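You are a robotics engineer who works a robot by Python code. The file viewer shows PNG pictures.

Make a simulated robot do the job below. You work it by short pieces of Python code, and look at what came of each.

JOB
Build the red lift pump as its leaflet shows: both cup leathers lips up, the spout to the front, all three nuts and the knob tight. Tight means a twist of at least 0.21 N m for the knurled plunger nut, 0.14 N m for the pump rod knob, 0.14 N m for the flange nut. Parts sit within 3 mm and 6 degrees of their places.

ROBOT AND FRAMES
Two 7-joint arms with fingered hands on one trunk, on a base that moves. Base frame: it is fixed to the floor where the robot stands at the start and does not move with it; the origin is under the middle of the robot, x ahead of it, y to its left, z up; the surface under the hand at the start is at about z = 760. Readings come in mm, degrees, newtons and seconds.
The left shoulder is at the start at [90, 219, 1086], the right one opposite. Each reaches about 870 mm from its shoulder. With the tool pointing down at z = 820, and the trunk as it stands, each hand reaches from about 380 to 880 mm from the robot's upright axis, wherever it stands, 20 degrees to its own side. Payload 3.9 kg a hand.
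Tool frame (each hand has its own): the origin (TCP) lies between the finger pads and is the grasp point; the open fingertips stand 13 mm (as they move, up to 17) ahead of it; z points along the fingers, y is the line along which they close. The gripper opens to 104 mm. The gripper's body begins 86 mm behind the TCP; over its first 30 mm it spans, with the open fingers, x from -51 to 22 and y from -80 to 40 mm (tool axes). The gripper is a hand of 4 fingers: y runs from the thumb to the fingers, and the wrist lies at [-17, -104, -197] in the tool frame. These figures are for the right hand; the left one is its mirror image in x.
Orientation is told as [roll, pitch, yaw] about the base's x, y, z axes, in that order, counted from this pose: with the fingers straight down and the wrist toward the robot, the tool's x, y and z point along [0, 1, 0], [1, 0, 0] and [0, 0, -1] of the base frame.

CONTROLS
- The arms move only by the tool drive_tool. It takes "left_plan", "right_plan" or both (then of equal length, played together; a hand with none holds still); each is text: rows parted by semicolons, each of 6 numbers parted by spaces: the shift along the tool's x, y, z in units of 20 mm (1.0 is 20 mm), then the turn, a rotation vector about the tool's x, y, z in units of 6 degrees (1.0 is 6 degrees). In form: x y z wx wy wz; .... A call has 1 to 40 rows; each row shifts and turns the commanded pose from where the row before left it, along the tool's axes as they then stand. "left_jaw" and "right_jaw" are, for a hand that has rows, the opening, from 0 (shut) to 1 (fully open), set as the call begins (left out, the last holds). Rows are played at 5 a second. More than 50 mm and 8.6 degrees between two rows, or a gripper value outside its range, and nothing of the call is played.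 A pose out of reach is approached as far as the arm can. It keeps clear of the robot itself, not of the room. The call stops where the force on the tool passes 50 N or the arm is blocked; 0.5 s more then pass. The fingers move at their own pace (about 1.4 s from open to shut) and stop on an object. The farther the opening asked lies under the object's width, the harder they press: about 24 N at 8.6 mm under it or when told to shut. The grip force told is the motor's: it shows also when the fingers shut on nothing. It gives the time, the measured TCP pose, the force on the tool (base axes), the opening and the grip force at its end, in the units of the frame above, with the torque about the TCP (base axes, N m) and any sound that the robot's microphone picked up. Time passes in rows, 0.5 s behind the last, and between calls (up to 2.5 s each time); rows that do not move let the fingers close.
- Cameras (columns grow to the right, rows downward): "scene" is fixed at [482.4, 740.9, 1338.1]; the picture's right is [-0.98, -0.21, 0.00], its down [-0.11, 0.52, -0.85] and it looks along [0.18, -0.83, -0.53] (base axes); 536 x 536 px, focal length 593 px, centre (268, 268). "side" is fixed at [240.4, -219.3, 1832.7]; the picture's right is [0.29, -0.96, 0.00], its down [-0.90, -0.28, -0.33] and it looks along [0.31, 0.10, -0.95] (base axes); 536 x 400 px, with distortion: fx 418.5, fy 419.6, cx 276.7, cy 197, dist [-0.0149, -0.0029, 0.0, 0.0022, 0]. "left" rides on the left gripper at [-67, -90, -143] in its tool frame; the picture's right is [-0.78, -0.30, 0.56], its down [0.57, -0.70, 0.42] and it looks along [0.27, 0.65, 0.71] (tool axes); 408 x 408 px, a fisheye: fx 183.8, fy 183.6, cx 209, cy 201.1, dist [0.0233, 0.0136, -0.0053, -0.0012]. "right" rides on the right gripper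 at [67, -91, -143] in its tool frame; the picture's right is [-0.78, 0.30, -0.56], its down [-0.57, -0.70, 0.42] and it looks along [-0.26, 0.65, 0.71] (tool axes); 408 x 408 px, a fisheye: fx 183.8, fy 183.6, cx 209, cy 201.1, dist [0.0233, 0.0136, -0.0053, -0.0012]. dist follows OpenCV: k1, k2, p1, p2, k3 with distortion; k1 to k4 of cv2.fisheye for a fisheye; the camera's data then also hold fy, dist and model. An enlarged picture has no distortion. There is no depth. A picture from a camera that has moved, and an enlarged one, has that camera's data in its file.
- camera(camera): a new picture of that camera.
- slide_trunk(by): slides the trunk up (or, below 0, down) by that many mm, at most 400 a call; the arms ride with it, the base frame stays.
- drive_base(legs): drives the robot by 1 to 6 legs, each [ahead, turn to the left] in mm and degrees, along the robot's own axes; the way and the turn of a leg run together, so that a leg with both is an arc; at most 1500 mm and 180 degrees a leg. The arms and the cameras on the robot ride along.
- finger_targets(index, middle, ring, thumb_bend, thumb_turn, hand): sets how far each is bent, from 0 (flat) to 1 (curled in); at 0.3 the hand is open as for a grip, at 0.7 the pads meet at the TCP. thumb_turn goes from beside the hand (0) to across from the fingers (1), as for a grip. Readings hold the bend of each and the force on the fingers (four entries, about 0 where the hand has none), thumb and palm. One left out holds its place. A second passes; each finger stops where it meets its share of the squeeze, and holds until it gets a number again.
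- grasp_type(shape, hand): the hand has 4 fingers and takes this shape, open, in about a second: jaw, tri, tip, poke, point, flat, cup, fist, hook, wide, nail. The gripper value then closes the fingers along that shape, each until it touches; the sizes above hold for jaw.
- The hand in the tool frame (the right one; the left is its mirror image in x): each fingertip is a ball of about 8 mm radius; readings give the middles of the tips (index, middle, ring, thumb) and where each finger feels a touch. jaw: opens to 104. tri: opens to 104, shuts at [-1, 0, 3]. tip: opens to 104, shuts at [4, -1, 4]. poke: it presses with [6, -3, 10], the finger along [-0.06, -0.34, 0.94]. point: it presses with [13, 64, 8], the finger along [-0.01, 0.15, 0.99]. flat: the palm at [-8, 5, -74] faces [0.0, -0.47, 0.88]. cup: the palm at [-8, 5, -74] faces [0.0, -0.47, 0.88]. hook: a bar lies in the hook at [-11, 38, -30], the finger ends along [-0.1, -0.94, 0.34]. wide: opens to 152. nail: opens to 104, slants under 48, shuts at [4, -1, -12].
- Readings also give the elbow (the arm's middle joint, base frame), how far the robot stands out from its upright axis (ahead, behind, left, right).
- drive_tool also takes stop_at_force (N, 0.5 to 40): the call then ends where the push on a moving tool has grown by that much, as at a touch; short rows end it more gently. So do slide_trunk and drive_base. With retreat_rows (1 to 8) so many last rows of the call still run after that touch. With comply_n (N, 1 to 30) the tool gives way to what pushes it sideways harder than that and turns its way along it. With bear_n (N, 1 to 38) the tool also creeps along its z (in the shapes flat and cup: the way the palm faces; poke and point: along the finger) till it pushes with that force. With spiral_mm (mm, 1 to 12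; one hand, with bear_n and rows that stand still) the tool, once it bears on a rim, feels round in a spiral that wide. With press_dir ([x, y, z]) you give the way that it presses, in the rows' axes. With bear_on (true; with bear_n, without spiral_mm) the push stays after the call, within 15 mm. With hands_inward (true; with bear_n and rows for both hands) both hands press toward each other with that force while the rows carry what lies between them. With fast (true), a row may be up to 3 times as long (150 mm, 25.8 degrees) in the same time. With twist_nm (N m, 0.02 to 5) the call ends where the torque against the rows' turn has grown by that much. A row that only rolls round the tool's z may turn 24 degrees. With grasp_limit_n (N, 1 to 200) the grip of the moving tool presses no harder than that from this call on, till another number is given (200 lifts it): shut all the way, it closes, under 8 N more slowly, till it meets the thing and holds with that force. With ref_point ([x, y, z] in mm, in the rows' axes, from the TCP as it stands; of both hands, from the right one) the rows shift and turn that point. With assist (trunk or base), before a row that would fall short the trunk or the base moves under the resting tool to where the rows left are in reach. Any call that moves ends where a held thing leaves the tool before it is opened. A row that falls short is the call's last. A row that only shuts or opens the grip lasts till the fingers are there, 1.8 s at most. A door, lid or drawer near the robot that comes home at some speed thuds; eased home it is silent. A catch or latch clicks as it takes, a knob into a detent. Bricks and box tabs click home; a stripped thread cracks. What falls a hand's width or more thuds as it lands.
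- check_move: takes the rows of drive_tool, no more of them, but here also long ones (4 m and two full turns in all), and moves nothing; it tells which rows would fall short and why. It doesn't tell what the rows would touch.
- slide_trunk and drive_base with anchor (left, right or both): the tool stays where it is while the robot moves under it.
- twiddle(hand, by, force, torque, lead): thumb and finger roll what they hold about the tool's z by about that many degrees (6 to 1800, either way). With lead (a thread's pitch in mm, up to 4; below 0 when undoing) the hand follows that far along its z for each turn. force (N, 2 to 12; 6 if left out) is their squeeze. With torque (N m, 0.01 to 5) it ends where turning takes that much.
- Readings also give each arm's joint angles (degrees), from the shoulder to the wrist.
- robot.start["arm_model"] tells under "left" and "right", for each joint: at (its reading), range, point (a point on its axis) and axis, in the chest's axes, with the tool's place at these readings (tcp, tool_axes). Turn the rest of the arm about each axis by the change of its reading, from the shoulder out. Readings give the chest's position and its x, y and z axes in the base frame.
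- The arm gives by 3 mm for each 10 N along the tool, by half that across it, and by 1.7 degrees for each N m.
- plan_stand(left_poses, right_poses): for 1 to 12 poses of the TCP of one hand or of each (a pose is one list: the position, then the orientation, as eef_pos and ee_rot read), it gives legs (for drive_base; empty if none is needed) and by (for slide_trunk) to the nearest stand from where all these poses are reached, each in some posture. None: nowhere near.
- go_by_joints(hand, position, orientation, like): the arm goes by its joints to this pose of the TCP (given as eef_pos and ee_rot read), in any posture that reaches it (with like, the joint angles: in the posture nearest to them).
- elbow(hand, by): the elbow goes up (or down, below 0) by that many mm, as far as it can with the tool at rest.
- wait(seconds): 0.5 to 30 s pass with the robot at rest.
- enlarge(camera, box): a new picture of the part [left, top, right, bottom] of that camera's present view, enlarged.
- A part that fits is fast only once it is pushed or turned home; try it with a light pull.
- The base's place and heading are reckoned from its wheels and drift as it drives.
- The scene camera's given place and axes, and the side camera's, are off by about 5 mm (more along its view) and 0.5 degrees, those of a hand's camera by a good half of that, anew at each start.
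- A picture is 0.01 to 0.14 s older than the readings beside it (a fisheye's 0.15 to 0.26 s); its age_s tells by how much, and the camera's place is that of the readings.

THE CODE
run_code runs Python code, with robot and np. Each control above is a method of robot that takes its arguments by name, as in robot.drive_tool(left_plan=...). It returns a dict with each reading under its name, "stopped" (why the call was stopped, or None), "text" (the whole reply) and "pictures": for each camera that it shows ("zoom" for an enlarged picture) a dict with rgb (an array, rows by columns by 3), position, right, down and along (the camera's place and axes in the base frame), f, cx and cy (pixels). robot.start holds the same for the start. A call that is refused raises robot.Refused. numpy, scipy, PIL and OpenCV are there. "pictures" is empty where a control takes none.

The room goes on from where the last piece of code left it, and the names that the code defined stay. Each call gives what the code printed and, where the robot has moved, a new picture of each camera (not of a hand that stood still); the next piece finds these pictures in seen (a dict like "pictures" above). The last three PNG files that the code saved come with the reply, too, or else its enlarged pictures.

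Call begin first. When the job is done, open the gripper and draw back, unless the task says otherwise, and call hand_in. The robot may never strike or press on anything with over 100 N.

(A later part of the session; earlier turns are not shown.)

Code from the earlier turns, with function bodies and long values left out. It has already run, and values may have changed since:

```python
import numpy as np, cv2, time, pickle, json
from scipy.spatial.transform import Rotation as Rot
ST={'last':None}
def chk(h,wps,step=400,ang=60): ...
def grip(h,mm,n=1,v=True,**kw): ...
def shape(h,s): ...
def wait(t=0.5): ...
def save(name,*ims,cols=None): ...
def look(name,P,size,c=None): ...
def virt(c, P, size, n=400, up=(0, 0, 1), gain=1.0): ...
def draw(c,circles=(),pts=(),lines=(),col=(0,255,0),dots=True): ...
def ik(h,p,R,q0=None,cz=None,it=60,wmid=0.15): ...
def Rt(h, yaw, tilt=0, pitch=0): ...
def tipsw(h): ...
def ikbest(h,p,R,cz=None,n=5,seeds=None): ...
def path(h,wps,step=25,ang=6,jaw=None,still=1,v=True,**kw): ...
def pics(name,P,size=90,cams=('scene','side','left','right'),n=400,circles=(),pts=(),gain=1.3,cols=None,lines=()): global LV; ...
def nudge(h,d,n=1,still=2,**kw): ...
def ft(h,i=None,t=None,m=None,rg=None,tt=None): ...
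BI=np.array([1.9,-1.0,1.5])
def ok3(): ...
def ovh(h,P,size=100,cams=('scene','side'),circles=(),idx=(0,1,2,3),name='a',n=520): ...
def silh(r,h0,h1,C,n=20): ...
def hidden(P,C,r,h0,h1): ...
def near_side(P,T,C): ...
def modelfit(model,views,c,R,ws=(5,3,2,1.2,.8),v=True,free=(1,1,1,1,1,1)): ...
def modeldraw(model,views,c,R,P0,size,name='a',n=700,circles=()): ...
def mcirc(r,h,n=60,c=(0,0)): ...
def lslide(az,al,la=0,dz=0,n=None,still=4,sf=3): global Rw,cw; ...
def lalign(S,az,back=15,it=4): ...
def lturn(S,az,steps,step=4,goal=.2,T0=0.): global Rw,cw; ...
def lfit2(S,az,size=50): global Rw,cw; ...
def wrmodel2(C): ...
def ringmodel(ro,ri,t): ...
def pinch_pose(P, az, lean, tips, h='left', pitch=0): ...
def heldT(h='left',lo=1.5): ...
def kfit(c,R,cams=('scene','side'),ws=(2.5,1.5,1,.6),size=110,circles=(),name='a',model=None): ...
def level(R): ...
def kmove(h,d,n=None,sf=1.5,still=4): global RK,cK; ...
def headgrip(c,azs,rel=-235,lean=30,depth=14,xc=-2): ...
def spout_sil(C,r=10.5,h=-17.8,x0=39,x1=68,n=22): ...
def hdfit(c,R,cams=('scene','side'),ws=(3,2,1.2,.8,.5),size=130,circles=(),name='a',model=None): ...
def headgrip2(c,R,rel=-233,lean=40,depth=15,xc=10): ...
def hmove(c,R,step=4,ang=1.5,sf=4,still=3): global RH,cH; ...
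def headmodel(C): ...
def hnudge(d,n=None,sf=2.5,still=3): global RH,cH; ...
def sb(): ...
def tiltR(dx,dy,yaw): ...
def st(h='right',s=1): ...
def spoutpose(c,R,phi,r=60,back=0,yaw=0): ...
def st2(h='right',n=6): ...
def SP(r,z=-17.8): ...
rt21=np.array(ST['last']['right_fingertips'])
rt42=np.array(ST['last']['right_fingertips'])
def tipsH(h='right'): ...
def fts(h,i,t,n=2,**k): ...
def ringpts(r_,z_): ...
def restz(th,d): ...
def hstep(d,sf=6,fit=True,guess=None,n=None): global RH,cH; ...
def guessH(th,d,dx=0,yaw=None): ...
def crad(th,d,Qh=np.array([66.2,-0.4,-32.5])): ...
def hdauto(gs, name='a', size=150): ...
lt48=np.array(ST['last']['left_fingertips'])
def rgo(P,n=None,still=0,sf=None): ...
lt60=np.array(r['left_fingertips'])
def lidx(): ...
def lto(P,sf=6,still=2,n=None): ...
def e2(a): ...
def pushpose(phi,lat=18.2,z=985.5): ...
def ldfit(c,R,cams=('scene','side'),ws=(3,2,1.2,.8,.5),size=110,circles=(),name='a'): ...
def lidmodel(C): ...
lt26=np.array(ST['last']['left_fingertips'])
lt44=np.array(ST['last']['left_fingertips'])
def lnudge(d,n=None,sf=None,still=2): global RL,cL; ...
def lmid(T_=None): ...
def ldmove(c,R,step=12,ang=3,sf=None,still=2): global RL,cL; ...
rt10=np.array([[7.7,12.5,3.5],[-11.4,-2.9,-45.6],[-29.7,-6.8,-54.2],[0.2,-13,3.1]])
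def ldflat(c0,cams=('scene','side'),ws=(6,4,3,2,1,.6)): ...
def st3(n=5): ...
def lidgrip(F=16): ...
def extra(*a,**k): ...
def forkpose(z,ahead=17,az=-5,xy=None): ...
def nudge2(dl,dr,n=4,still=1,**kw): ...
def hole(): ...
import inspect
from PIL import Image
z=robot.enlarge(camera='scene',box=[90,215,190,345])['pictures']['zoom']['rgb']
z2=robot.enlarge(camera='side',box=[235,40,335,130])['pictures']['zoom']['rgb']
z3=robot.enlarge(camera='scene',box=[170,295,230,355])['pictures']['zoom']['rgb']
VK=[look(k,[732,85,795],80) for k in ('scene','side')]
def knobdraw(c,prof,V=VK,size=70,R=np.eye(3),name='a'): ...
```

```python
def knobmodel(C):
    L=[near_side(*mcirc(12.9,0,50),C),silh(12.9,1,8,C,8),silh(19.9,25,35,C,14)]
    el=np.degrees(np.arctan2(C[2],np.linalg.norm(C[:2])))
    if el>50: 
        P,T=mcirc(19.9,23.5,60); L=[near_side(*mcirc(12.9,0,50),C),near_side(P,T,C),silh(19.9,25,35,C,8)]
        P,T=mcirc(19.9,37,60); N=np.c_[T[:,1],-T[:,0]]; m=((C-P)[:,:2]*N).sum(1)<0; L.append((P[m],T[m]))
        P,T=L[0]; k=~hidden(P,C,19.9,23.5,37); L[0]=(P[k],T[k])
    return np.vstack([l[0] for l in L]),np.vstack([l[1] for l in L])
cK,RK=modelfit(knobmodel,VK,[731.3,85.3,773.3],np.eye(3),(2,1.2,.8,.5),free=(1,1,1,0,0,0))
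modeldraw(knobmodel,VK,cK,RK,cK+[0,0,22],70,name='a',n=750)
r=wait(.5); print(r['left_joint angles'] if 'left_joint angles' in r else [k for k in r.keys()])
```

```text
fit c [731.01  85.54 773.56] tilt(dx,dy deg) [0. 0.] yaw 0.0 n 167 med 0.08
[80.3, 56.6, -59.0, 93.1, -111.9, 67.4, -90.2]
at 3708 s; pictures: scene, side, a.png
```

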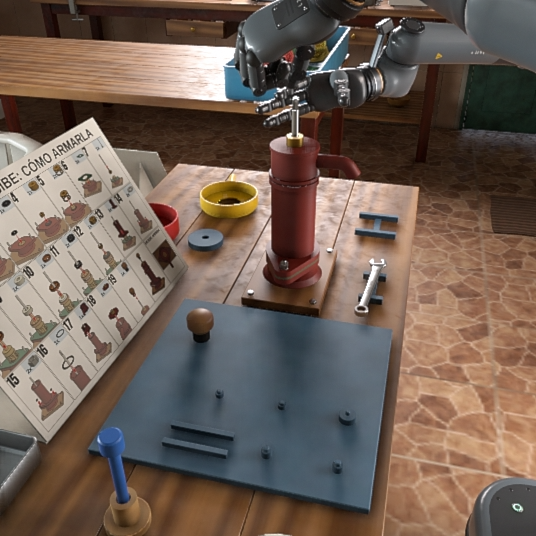

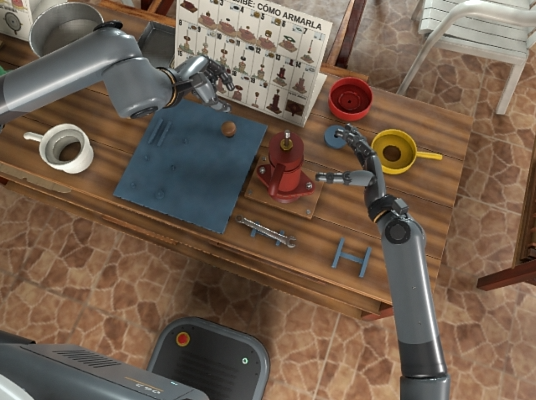

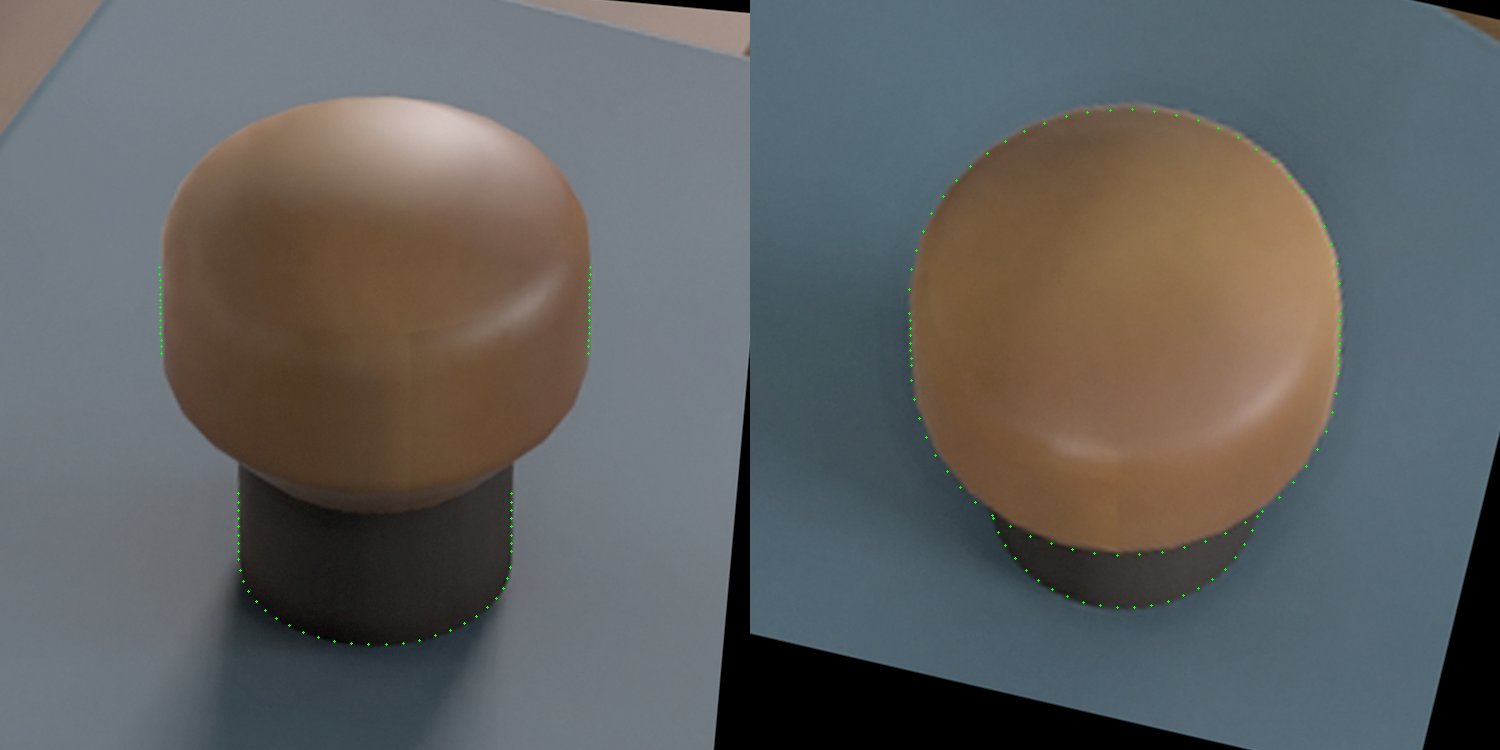

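```python
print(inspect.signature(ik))
r=ST['last']; print(r['left_joint angles'],r['right_joint angles'], r.get('chest_position') or [ (k,r[k]) for k in r if 'chest' in k])
RA2=np.array([628.0,-111.3])
for h,tips,seeds in (('left',lt44,[[78,82,-71,102,-79,40,-120],[40,40,-30,80,90,-70,0],[80,57,-59,93,-112,67,-90],[60,60,-60,90,60,-50,60]]),('right',rt42,None)):
    for lean in (0,30):
        print(h,lean)
        for az in range(-80,81,20):
            p,R=pinch_pose([*RA2,1100],az,lean,tips,h)
            sd=seeds
            if h=='right': sd=[[-78,82,71,102,79,40,120],[78,82,-71,102,-79,40,-120],[40,40,-30,80,90,-70,0],[80,57,-59,93,-112,67,-90],[60,60,-60,90,60,-50,60],ST['last']['right_joint angles']]
            o=ikbest(h,p,R,seeds=sd)
            print('  ',az,[(round(m),np.round(q).astype(int).tolist()) for m,q,el in o[:2]])
```

```text
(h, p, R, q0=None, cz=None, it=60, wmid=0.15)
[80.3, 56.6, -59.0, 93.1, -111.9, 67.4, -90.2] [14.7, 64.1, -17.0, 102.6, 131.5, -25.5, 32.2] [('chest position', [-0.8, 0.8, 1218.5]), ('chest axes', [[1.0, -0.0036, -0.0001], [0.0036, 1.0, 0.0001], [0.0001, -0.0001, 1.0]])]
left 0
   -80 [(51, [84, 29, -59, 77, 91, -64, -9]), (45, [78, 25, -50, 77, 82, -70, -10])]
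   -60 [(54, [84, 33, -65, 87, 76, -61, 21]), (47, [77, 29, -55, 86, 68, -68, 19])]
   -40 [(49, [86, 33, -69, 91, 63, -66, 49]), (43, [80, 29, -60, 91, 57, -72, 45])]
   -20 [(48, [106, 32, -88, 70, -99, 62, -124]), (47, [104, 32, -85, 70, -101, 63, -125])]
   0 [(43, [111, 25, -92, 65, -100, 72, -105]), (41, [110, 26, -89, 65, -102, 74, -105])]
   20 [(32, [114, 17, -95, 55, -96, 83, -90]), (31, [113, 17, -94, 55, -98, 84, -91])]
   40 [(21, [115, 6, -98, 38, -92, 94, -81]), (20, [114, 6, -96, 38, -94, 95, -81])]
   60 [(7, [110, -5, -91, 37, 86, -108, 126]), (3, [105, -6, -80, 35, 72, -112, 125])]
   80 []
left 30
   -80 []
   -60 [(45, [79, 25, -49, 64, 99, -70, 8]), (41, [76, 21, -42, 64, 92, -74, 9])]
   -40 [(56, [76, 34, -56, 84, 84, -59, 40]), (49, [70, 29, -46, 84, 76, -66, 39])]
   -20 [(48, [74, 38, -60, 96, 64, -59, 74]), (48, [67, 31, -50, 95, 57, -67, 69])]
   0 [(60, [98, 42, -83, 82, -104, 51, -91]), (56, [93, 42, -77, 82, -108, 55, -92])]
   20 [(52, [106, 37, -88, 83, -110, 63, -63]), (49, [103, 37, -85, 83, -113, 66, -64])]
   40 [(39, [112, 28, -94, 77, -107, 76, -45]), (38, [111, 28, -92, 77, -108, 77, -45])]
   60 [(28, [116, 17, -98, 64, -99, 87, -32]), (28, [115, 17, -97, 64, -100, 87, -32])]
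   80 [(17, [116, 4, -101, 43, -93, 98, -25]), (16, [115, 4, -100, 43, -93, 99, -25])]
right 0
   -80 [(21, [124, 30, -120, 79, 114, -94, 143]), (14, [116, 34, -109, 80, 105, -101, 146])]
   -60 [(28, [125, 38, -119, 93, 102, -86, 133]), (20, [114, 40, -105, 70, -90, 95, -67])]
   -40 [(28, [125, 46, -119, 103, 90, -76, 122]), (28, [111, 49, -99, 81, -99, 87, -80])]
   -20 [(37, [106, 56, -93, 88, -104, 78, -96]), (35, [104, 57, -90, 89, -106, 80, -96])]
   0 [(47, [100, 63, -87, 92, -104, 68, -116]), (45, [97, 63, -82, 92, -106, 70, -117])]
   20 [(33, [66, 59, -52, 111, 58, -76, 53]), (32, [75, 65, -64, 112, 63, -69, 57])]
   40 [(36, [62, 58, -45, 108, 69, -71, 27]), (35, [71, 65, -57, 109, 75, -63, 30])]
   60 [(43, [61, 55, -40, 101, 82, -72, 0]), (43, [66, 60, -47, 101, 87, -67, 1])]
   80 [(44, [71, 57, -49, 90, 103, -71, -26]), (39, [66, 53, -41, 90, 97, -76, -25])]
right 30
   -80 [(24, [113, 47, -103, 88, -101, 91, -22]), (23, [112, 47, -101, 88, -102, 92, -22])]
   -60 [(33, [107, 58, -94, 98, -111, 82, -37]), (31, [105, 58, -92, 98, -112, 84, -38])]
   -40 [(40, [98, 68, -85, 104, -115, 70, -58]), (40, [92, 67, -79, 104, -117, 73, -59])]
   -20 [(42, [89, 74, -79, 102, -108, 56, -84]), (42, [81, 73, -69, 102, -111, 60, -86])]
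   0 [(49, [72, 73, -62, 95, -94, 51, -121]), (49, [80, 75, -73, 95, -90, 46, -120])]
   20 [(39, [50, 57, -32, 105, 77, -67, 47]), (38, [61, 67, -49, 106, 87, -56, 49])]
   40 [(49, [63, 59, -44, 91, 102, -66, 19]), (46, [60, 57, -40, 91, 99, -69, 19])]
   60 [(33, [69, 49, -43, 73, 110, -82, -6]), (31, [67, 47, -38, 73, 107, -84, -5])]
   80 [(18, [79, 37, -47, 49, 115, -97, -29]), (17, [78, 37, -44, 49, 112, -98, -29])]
at 3708 s; pictures: none, as the robot has not moved
```

```python
shape('left','tri'); r=grip('left',38,n=5); lt3=np.array(r['left_fingertips']); print(lt3,r['left_bend'])
r=grip('left',62,n=5); lt3o=np.array(r['left_fingertips']); print(lt3o,r['left_bend'])
def circ3(T):
    a,b,c=T[0],T[1],T[3]; ab,ac=b-a,c-a; n=np.cross(ab,ac)
    cc=a+(np.cross(n,ab)*ac.dot(ac)+np.cross(ac,n)*ab.dot(ab))/(2*n.dot(n)); n=n/np.linalg.norm(n); n=n*np.sign(n[2])
    return cc,np.linalg.norm(cc-a),n
print(circ3(lt3),circ3(lt3o))
def tripose(P,az,T=lt3,h='left'):
    cc,rr,n=circ3(T); A=Rot.align_vectors([[0,0,1]],[n])[0].as_matrix(); R=Rt(h,az,0,0)@A
    return np.array(P,float)-BI-R@cc,R
for az in (-20,0,20,40):
    for P in ([731,85.5,804],[731,85.5,900],[690,40,1130],[*RA2,1120]):
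        p,R=tripose(P,az); o=ikbest('left',p,R,seeds=[ST['last']['left_joint angles'],[100,40,-85,80,-100,60,-100]])
        print(az,P,[(round(m),np.round(q).astype(int).tolist()) for m,q,el in o[:1]])
```

```text
l t=3711.6 p=[634.3, 15.2, 1134.3] rpy=[-31.4, 5.4, 21.2] F=[-0.8, 1.0, -0.1] T=[0.02, 0.05, 0.02] w=37.7 g=0.1 ff=[0.1, 0.0, 0.1, 0.1, 0.1, 0.1] j6:48
   tips=[[-9.4, 25.8, 4.5], [11.0, 26.8, 4.7], [29.8, -8.1, -54.1], [-0.3, -28.0, 2.6]] bend=[0.56, 0.56, 0.95, 0.56, 1.0]
[[ -9.4  25.8   4.5]
 [ 11.   26.8   4.7]
 [ 29.8  -8.1 -54.1]
 [ -0.3 -28.    2.6]] [0.56, 0.56, 0.95, 0.56, 1.0]
l t=3713.4 p=[634.3, 15.2, 1134.3] rpy=[-31.4, 5.4, 21.2] F=[0.1, -1.2, 0.1] T=[0.01, -0.01, -0.02] w=59.3 g=0.1 ff=[0.0, 0.0, 0.0, 0.0, 0.1, 0.0] j6:48
   tips=[[-10.1, 38.4, 4.1], [10.6, 38.4, 3.3], [29.8, -8.1, -54.1], [-1.0, -39.6, 2.7]] bend=[0.47, 0.47, 0.95, 0.48, 1.0]
[[-10.1  38.4   4.1]
 [ 10.6  38.4   3.3]
 [ 29.8  -8.1 -54.1]
 [ -1.  -39.6   2.7]] [0.47, 0.47, 0.95, 0.48, 1.0]
(array([2.1 , 0.07, 3.65]), np.float64(28.192734090858433), array([-0.01, -0.04,  1.  ])) (array([0.23, 0.08, 3.19]), np.float64(39.70022923714474), array([ 0.04, -0.01,  1.  ]))
-20 [731, 85.5, 804] []
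-20 [731, 85.5, 900] [(7, [78, 41, -88, 55, -93, 34, -165])]
-20 [690, 40, 1130] [(16, [97, 51, -81, 70, -91, 57, -156])]
-20 [np.float64(628.0), np.float64(-111.3), 1120] [(37, [106, 33, -86, 70, -95, 59, -135])]
0 [731, 85.5, 804] [(42, [76, 28, -96, 44, -112, 34, -128])]
0 [731, 85.5, 900] [(45, [85, 37, -97, 57, -107, 42, -127])]
0 [690, 40, 1130] [(42, [104, 47, -88, 71, -98, 64, -130])]
0 [np.float64(628.0), np.float64(-111.3), 1120] [(46, [112, 28, -91, 66, -98, 69, -114])]
20 [731, 85.5, 804] [(36, [78, 21, -99, 38, -117, 47, -105])]
20 [731, 85.5, 900] [(49, [87, 31, -96, 53, -115, 56, -105])]
20 [690, 40, 1130] [(41, [109, 40, -93, 66, -100, 74, -110])]
20 [np.float64(628.0), np.float64(-111.3), 1120] [(36, [115, 19, -95, 57, -96, 79, -98])]
40 [731, 85.5, 804] [(18, [78, 9, -97, 20, -116, 58, -96])]
40 [731, 85.5, 900] [(39, [88, 22, -97, 41, -113, 67, -92])]
40 [690, 40, 1130] [(31, [112, 31, -98, 55, -97, 84, -95])]
40 [np.float64(628.0), np.float64(-111.3), 1120] [(24, [117, 9, -98, 42, -92, 91, -88])]
at 3713 s; pictures: scene, left, side
```

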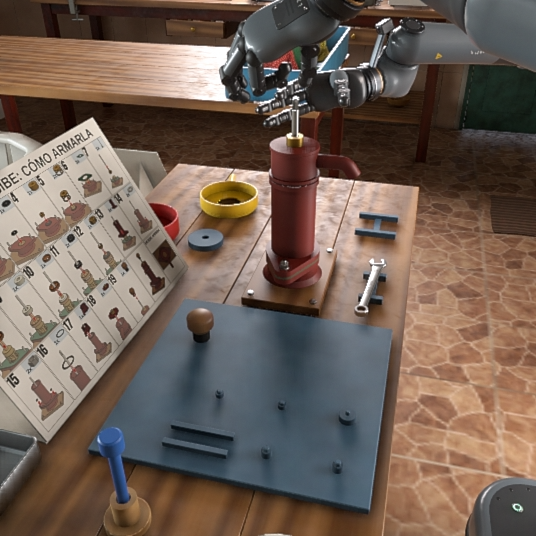

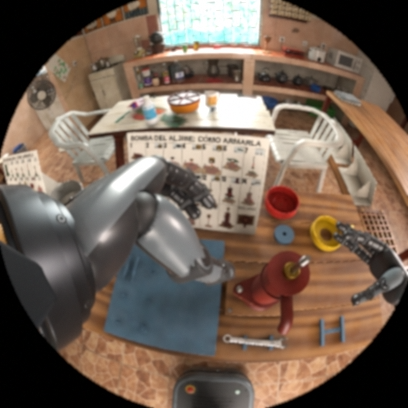

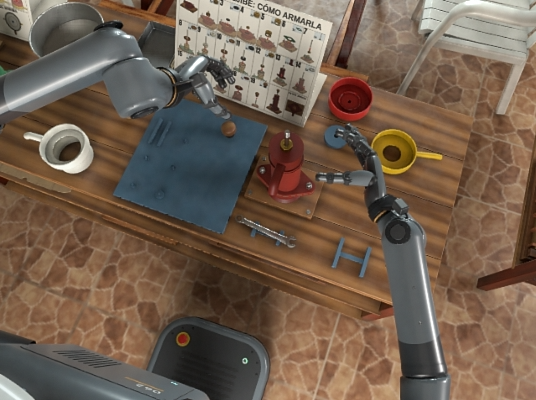

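```python
KC=np.array([0.6,0.0,3.6])
def tripose(P,az,h='left'):
    R=Rt(h,az,0,0); return np.array(P,float)-BI-R@KC,R
r=grip('left',56,n=2,v=False)
wps=[tripose([690,70,1060],10),tripose([725,85.5,930],10),tripose([731,85.5,860],10)]
c=chk('left',wps+[tripose([731,85.5,804],10)]); print(c)
assert 'every row' in c
r=path('left',wps,step=20,ang=4,still=3)
ovh('left',[731,85.5,825],170,circles=[([731,85.5,860],20)],idx=(0,1,3),n=650)
```

```text
every row is in reach
left fingertips at the last pose, as now bent (base frame): [[767.0, 82.0, 802.0], [764.0, 102.0, 802.0], [718.0, 114.0, 860.0], [694.0, 79.0, 803.0]]
l t=3719.0 p=[730.6, 84.9, 864.9] rpy=[-0.2, -0.2, 10.1] F=[0.2, 0.0, 0.8] T=[-0.01, -0.02, -0.02] w=55.7 g=0.1 ff=[0.0, 0.1, 0.1, 0.0, 0.0, 0.0] j5:39
at 3719 s; pictures: scene, left, side, a.png
```

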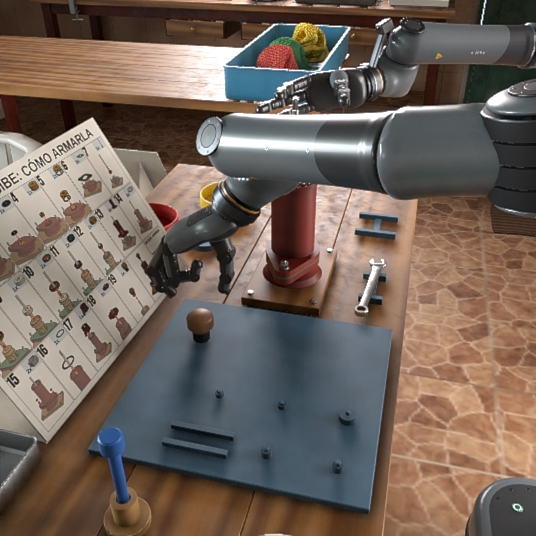

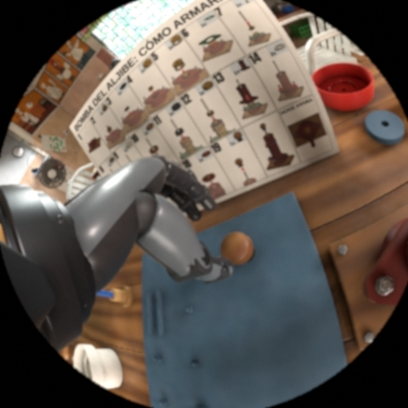

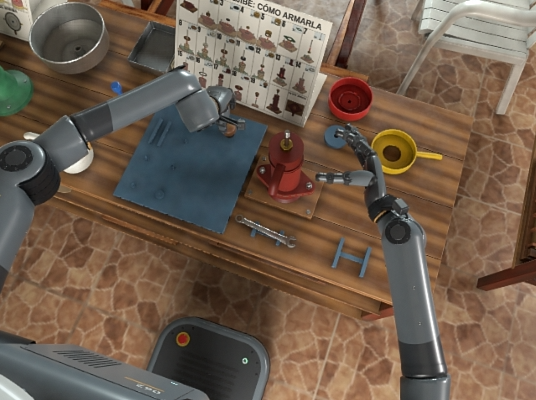

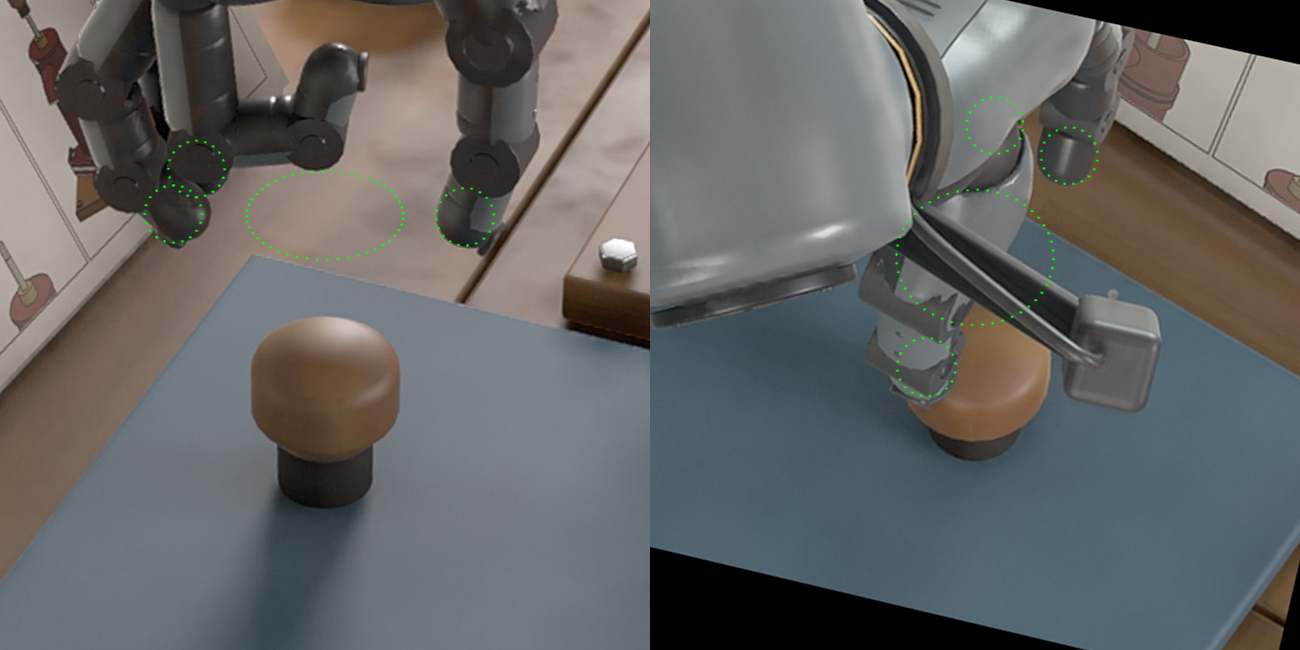

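```python
r=path('left',[tripose([731,85.5,804.5],10)],step=6,still=3,stop_at_force=4)
print(r['stopped'],(tipsw('left')+BI).round(1))
ovh('left',[731,85.5,805],120,circles=[([731,85.5,797],20),([731,85.5,810.5],20)],idx=(0,1,3),n=650,cams=('scene','left'))
```

```text
l t=3722.1 p=[727.3, 86.2, 804.2] rpy=[-0.2, -0.2, 10.1] F=[-0.6, 0.9, 0.1] T=[-0.05, -0.02, 0.02] w=55.7 g=0.1 ff=[0.1, 0.0, 0.0, 0.1, 0.0, 0.0] j5:37
None [[767.   81.  804. ]
 [764.7 102.1 804. ]
 [717.  113.  861.2]
 [694.4  78.6 804.9]]
at 3722 s; pictures: scene, left, side, a.png
```

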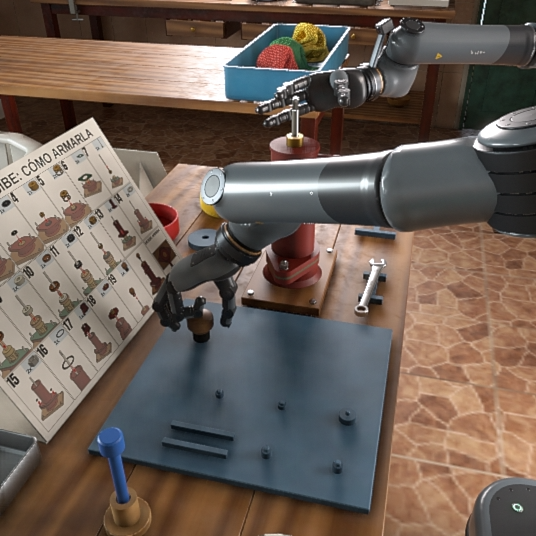

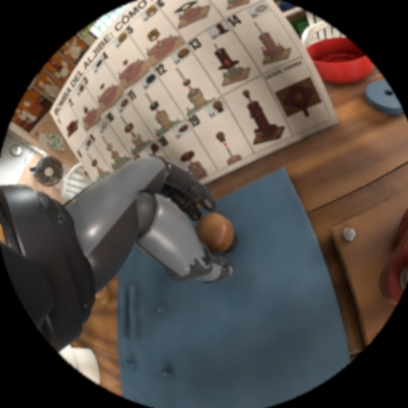

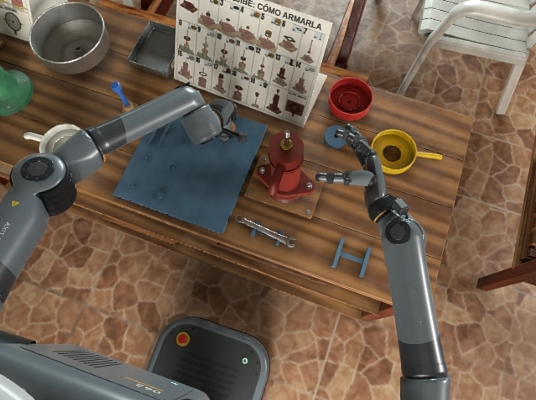

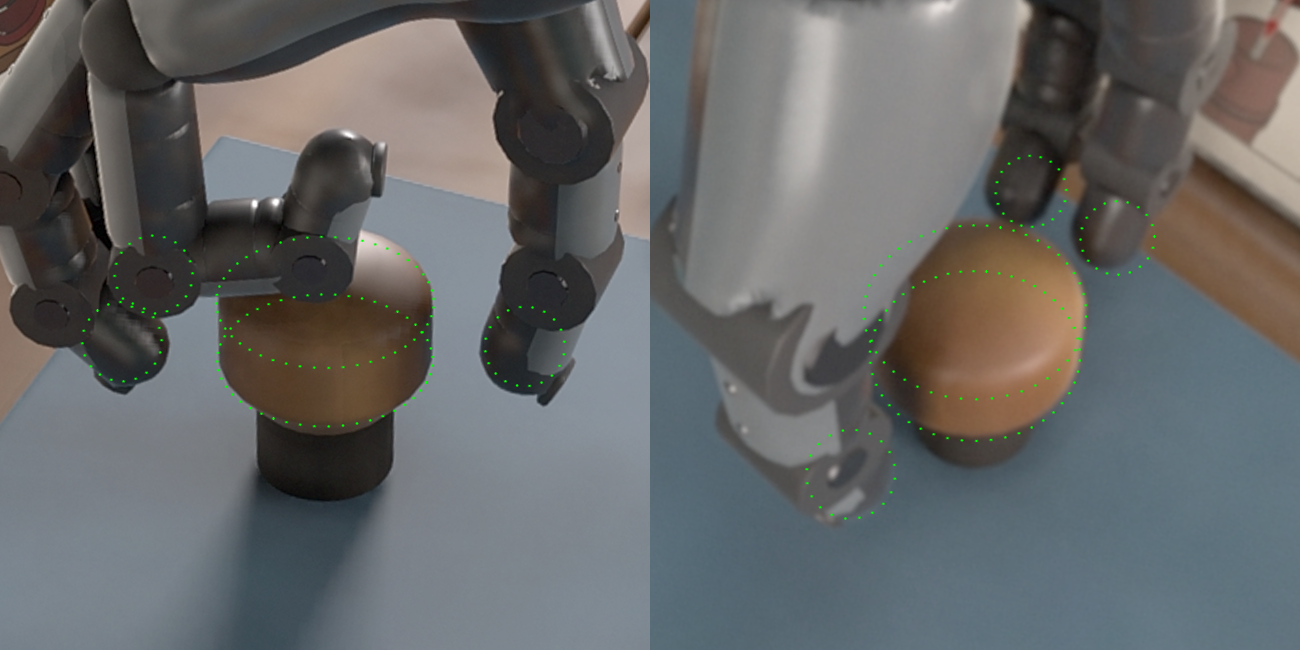

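```python
r=grip('left',44,n=3,v=False,grasp_limit_n=7)
r=grip('left',30,n=10,grasp_limit_n=7)
st2('left',2); print(r.get('left_touch'))
ovh('left',[731,85.5,805],120,circles=[([731,85.5,797],20),([731,85.5,810.5],20)],idx=(0,1,3),n=650,cams=('scene','left'))
```

```text
l t=3725.9 p=[727.5, 86.1, 804.5] rpy=[-0.2, -0.2, 10.1] F=[0.2, 0.6, -0.2] T=[-0.04, 0.0, -0.02] w=33.2 g=7.3 ff=[3.4, 2.3, 0.0, 0.1, 5.6, 0.0] j5:37
   tips=[[-8.7, 24.1, 3.8], [10.6, 23.2, 3.1], [30.2, -5.1, -64.2], [-0.2, -25.2, 2.6]] bend=[0.57, 0.59, 1.0, 0.57, 1.0]
F [-0.17, 0.26, -0.24] [0.0, -0.3, -0.2] T [0.0, -0.03, 0.01] w 33.0 ff [3.5, 2.3, 0.1, 0.1, 5.6, 0.0] p [727.5, 86.2, 804.5]
F [0.45, 0.18, 0.34] [0.3, -0.3, -0.5] T [-0.03, 0.03, 0.04] w 33.0 ff [3.5, 2.4, 0.1, 0.0, 5.7, 0.0] p [727.4, 86.2, 804.4]
[[-6.4, 18.8, 4.3], [8.3, 17.6, 4.0], None, [-0.1, -17.6, 3.4]]
at 3727 s; pictures: scene, left, side, a.png
```

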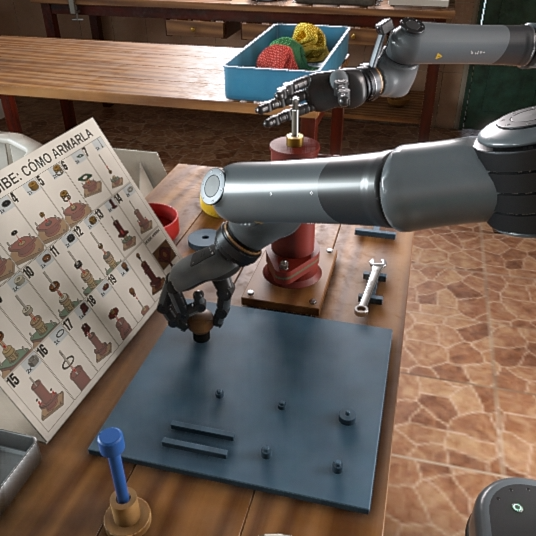

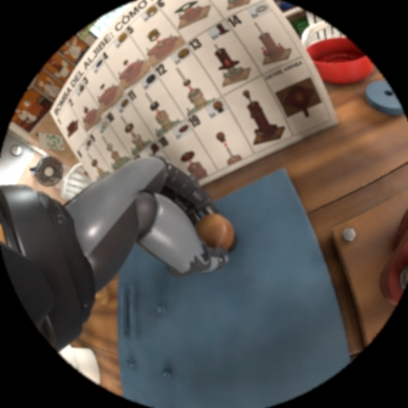

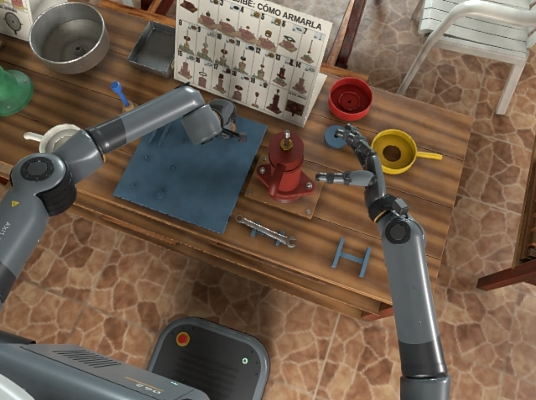

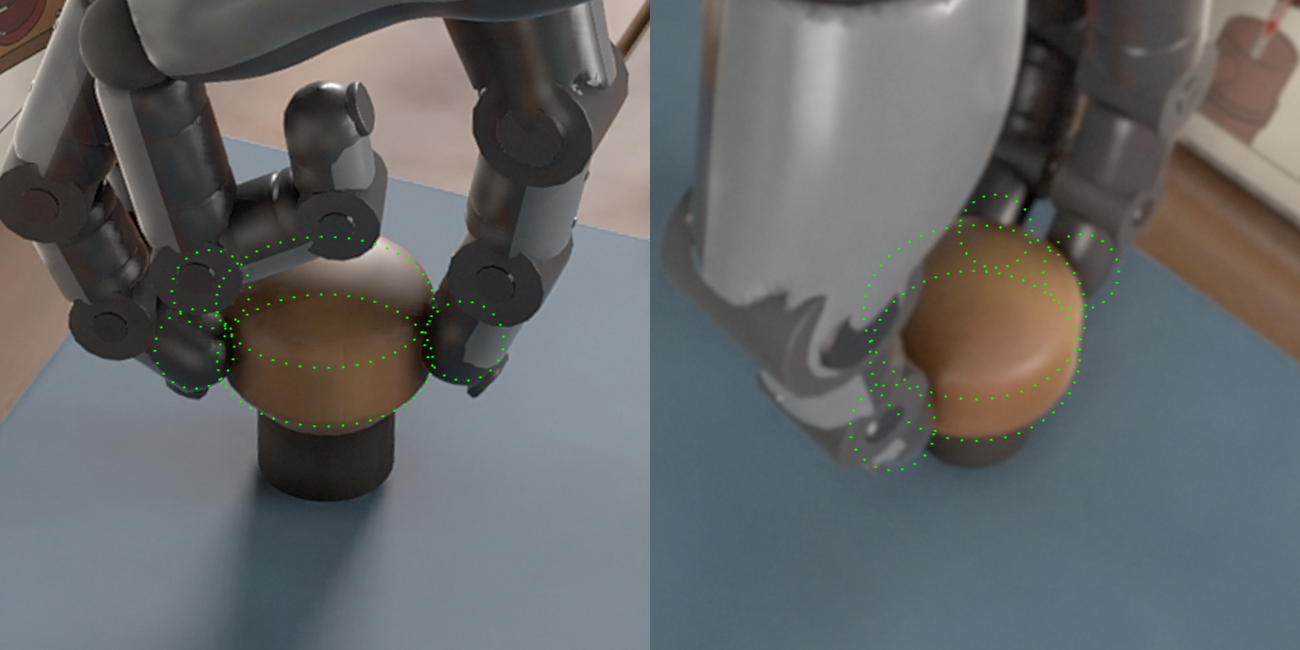

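```python
r=ft('left',rg=1.0); st2('left',1)
r=nudge('left',[0,0,2.5],n=2,still=1); st2('left',2)
pr,Rr=pinch_pose([*RA2,1046],-5,90,rt10,'right')
c=chk('right',[(pr+[0,-40,0],Rr),(pr,Rr)]); print(c); assert 'every row' in c
r=ft('right',i=0.52,t=0.52); print(r['right_fingertips'])
r=path('right',[(pr+[0,-40,0],Rr)],step=12,still=1)
r=path('right',[(pr,Rr)],step=5,still=2,stop_at_force=4); print((tipsw('right')+BI).round(1))
ovh('right',[*RA2,1046],130,circles=[([*RA2,1046],5)],idx=(0,3),n=650,cams=('scene','side'))
```

```text
F [-0.26, -0.29, 0.11] [-0.3, -0.1, 0.6] T [-0.04, -0.02, 0.0] w 35.3 ff [3.5, 2.4, 0.0, 0.0, 5.7, 0.0] p [727.4, 86.2, 804.4]
F [0.25, -0.28, -0.32] [0.2, -0.3, -1.3] T [0.02, 0.0, -0.02] w 35.3 ff [3.2, 2.3, 0.0, 0.1, 5.5, 0.0] p [728.9, 84.7, 808.9]
F [-0.22, -0.46, -0.73] [0.7, -0.6, -0.1] T [0.01, -0.03, 0.02] w 35.3 ff [3.2, 2.3, 0.1, 0.0, 5.5, 0.0] p [728.9, 84.7, 808.8]
every row is in reach
right fingertips at the last pose, as now bent (base frame): [[677.0, -115.0, 1038.0], [709.0, -129.0, 1005.0], [696.0, -134.0, 982.0], [570.0, -107.0, 1050.0]]
[[9.7, 30.4, 4.1], [-10.9, 92.0, -6.8], [-37.1, 85.8, -13.5], [-7.3, -47.5, 2.6]]
r t=3732.7 p=[624.7, -153.5, 1041.7] rpy=[90.0, 16.3, -5.9] F=[-0.7, 0.3, -0.9] T=[-0.01, -0.06, 0.01] w=60.9 g=0.1 ff=[0.0, 0.1, 0.0, 0.1, 0.1, 0.1] j5:38
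r t=3735.1 p=[625.9, -114.6, 1040.6] rpy=[90.0, 16.3, -5.9] F=[0.4, -0.6, 0.1] T=[0.0, 0.0, -0.01] w=48.6 g=0.0 ff=[0.1, 0.0, 0.0, 0.0, 0.0, 0.0] j4:36
[[ 659.3 -114.  1042.9]
 [ 711.2 -130.4 1005.8]
 [ 697.2 -135.7  982.4]
 [ 596.5 -110.4 1046.8]]
at 3735 s; pictures: scene, right, side, a.png
```

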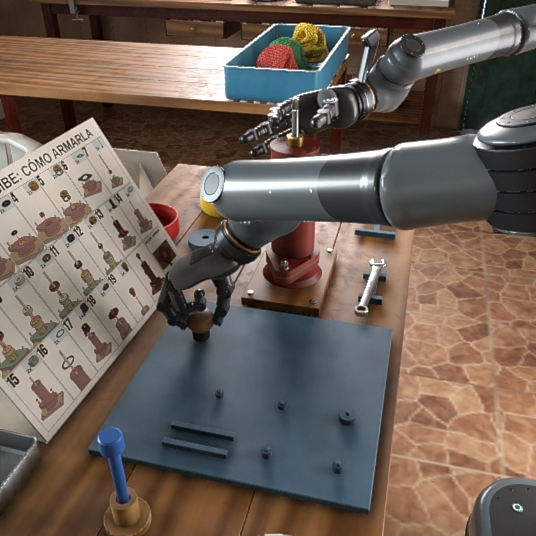

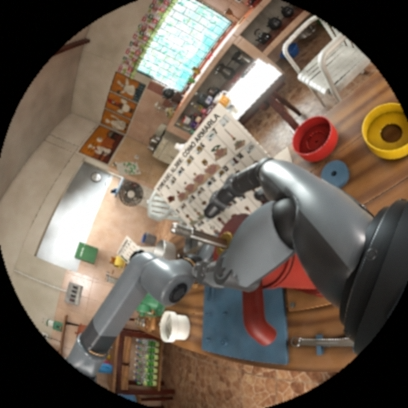

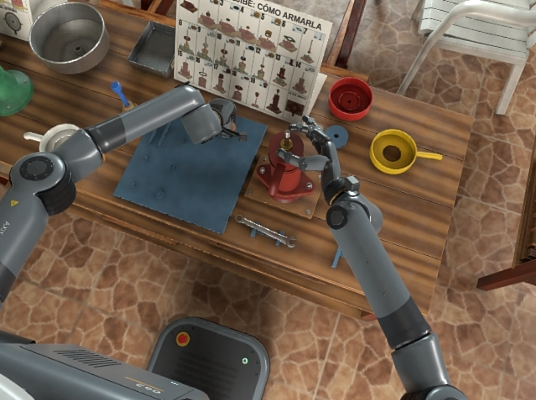

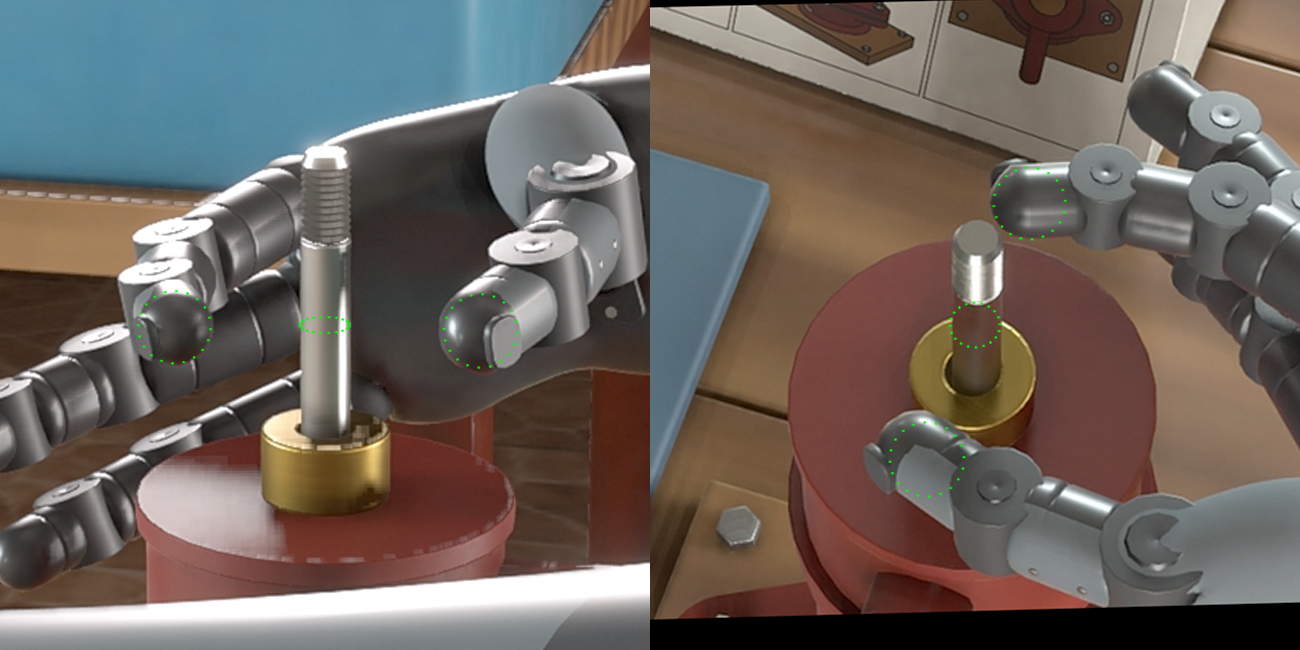

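```python
def st4(n=4):
    for i in range(n):
        r=wait(0.5); T=np.array(r['right_fingertips']); print('L',r['left_contact_force'],[r['left_finger forces'][k] for k in (0,1,4)],r['left_gripper_width'],'| R',r['right_contact_force'],[r['right_finger forces'][k] for k in (0,4)],T[0],T[3],r['right_bend'][0],r['right_bend'][3])
for b in (0.60,0.645,0.67):
    r=ft('right',i=b,t=b); print(b); st4(3)
```

```text
0.6
L [0.4, 0.8, -0.8] [3.2, 2.4, 5.5] 35.3 | R [-0.6, 0.1, -0.5] [0.0, 0.1] [ 9.1 21.5  3.9] [ -1.4 -21.6   2.5] 0.6 0.52
L [0.2, 0.3, -1.3] [3.2, 2.3, 5.5] 35.3 | R [0.9, 0.4, 0.2] [0.0, 0.0] [ 9.1 21.5  3.9] [ -1.4 -21.6   2.5] 0.6 0.59
L [-0.1, -1.2, -1.0] [3.2, 2.2, 5.4] 35.3 | R [-0.9, -1.1, 0.0] [0.1, 0.1] [ 9.1 21.5  3.9] [ -2.1 -20.8   1.4] 0.6 0.6
0.645
L [0.1, 0.0, -0.3] [3.2, 2.2, 5.6] 35.3 | R [0.1, 0.7, 0.9] [0.0, 0.0] [ 8.1 16.1  4.3] [ -1.6 -15.6   2.1] 0.64 0.63
L [0.5, 0.4, -0.7] [3.2, 2.2, 5.6] 35.3 | R [0.0, -0.6, 0.2] [0.0, 0.0] [ 8.1 16.1  4.3] [ -1.6 -15.6   2.1] 0.64 0.63
L [-0.4, 0.4, -0.4] [3.2, 2.3, 5.6] 35.3 | R [0.3, 0.2, -0.8] [0.0, 0.1] [ 8.1 16.1  4.3] [ -1.6 -15.6   2.1] 0.64 0.63
0.67
L [-0.4, 0.0, -1.5] [3.2, 2.3, 5.5] 35.3 | R [0.6, 0.4, -0.2] [0.3, 0.0] [ 8.3 12.4  4.5] [ -1.3 -13.4   3.6] 0.67 0.69
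L [0.3, -0.9, -0.7] [3.1, 2.3, 5.5] 35.3 | R [0.8, -0.5, -0.3] [0.1, 0.1] [ 8.3 12.4  4.5] [ -1.3 -13.4   3.6] 0.67 0.69
L [0.4, -0.3, -0.5] [3.2, 2.2, 5.5] 35.3 | R [0.4, -0.4, -0.5] [0.2, 0.1] [ 8.3 12.4  4.5] [ -1.3 -13.4   3.6] 0.67 0.69
at 3742 s; pictures: scene, right, side
```

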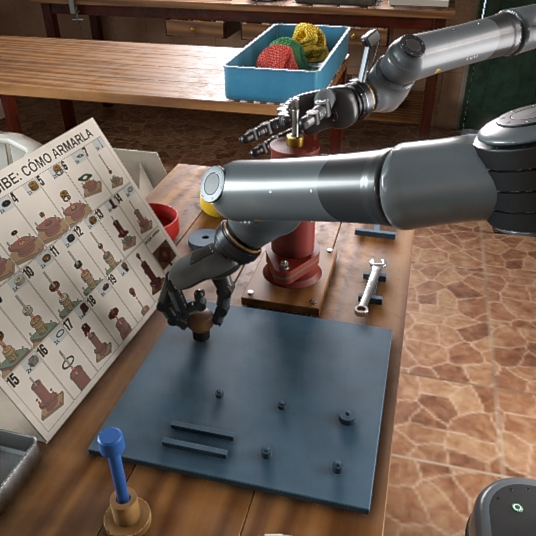

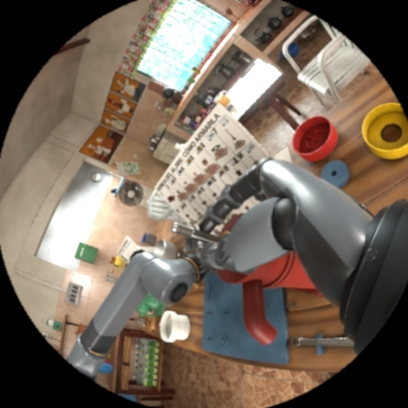

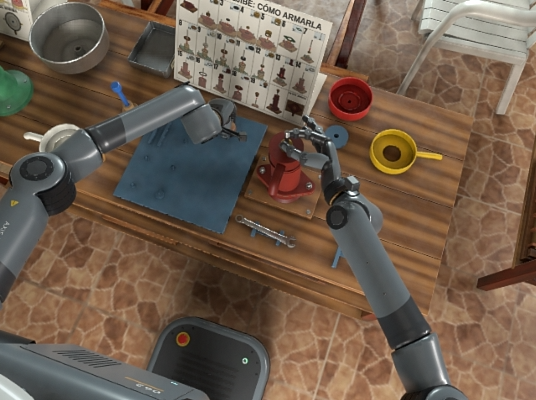

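```python
for b in (0.69,0.71):
    r=ft('right',i=b,t=b); print(b); st4(5)
ovh('right',[*RA2,1046],110,circles=[([*RA2,1046],5)],idx=(0,3),n=650,cams=('scene','side'))
```

```text
0.69
L [0.3, 0.7, 5.7] [3.2, 2.5, 5.1] 31.5 | R [-0.3, 0.5, -0.7] [3.5, 4.0] [8.2 9.7 3.1] [-0.1 -9.1  0.7] 0.68 0.63
L [-1.4, 0.1, 5.4] [3.2, 2.7, 5.1] 31.5 | R [-0.5, 0.6, -0.3] [3.4, 4.1] [8.2 9.7 3.1] [-0.1 -9.1  0.7] 0.68 0.63
L [-0.7, 0.0, 5.5] [3.2, 2.7, 5.1] 31.5 | R [-0.4, -0.5, 0.7] [3.5, 4.1] [8.2 9.7 3.1] [-0.1 -9.1  0.7] 0.68 0.63
L [0.7, 0.6, 5.7] [3.2, 2.6, 5.1] 31.5 | R [-0.7, 0.0, 0.3] [3.5, 4.1] [8.2 9.7 3.1] [-0.1 -9.1  0.7] 0.68 0.63
L [0.2, 0.2, 6.3] [3.1, 2.7, 5.0] 31.5 | R [0.2, 0.3, 0.0] [3.5, 4.1] [8.2 9.7 3.1] [-0.1 -9.1  0.7] 0.68 0.63
0.71
L [-0.4, 0.6, 6.1] [3.0, 2.4, 4.4] 30.5 | R [-0.9, -1.8, 0.6] [2.3, 2.9] [8.3 8.8 4. ] [-0.2 -6.9  2.1] 0.68 0.76
L [0.6, 0.7, 5.2] [2.9, 2.1, 4.7] 31.1 | R [0.7, -2.6, 1.1] [4.0, 2.9] [6.7 2.7 1.9] [-0.5 -9.3  2.9] 0.72 0.75
L [0.2, -0.6, 4.3] [3.1, 2.2, 4.7] 31.1 | R [-0.8, -1.6, 0.3] [0.2, 1.5] [ 8.4 11.2  3.3] [-0.5 -6.1  3.2] 0.69 0.76
L [-3.6, 2.3, 14.9] [0.1, 0.1, 0.1] 33.3 | R [1.2, -1.7, 1.3] [1.1, 0.7] [7.4 4.8 3. ] [-1.2 -8.8  3.5] 0.71 0.75
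L [0.1, 0.1, 4.1] [2.9, 2.2, 3.9] 30.2 | R [-0.7, -2.5, 1.1] [2.3, 1.8] [6.5 4.8 2.1] [-1.  -8.4  3.1] 0.72 0.75
at 3751 s; pictures: scene, right, left, side, a.png
```

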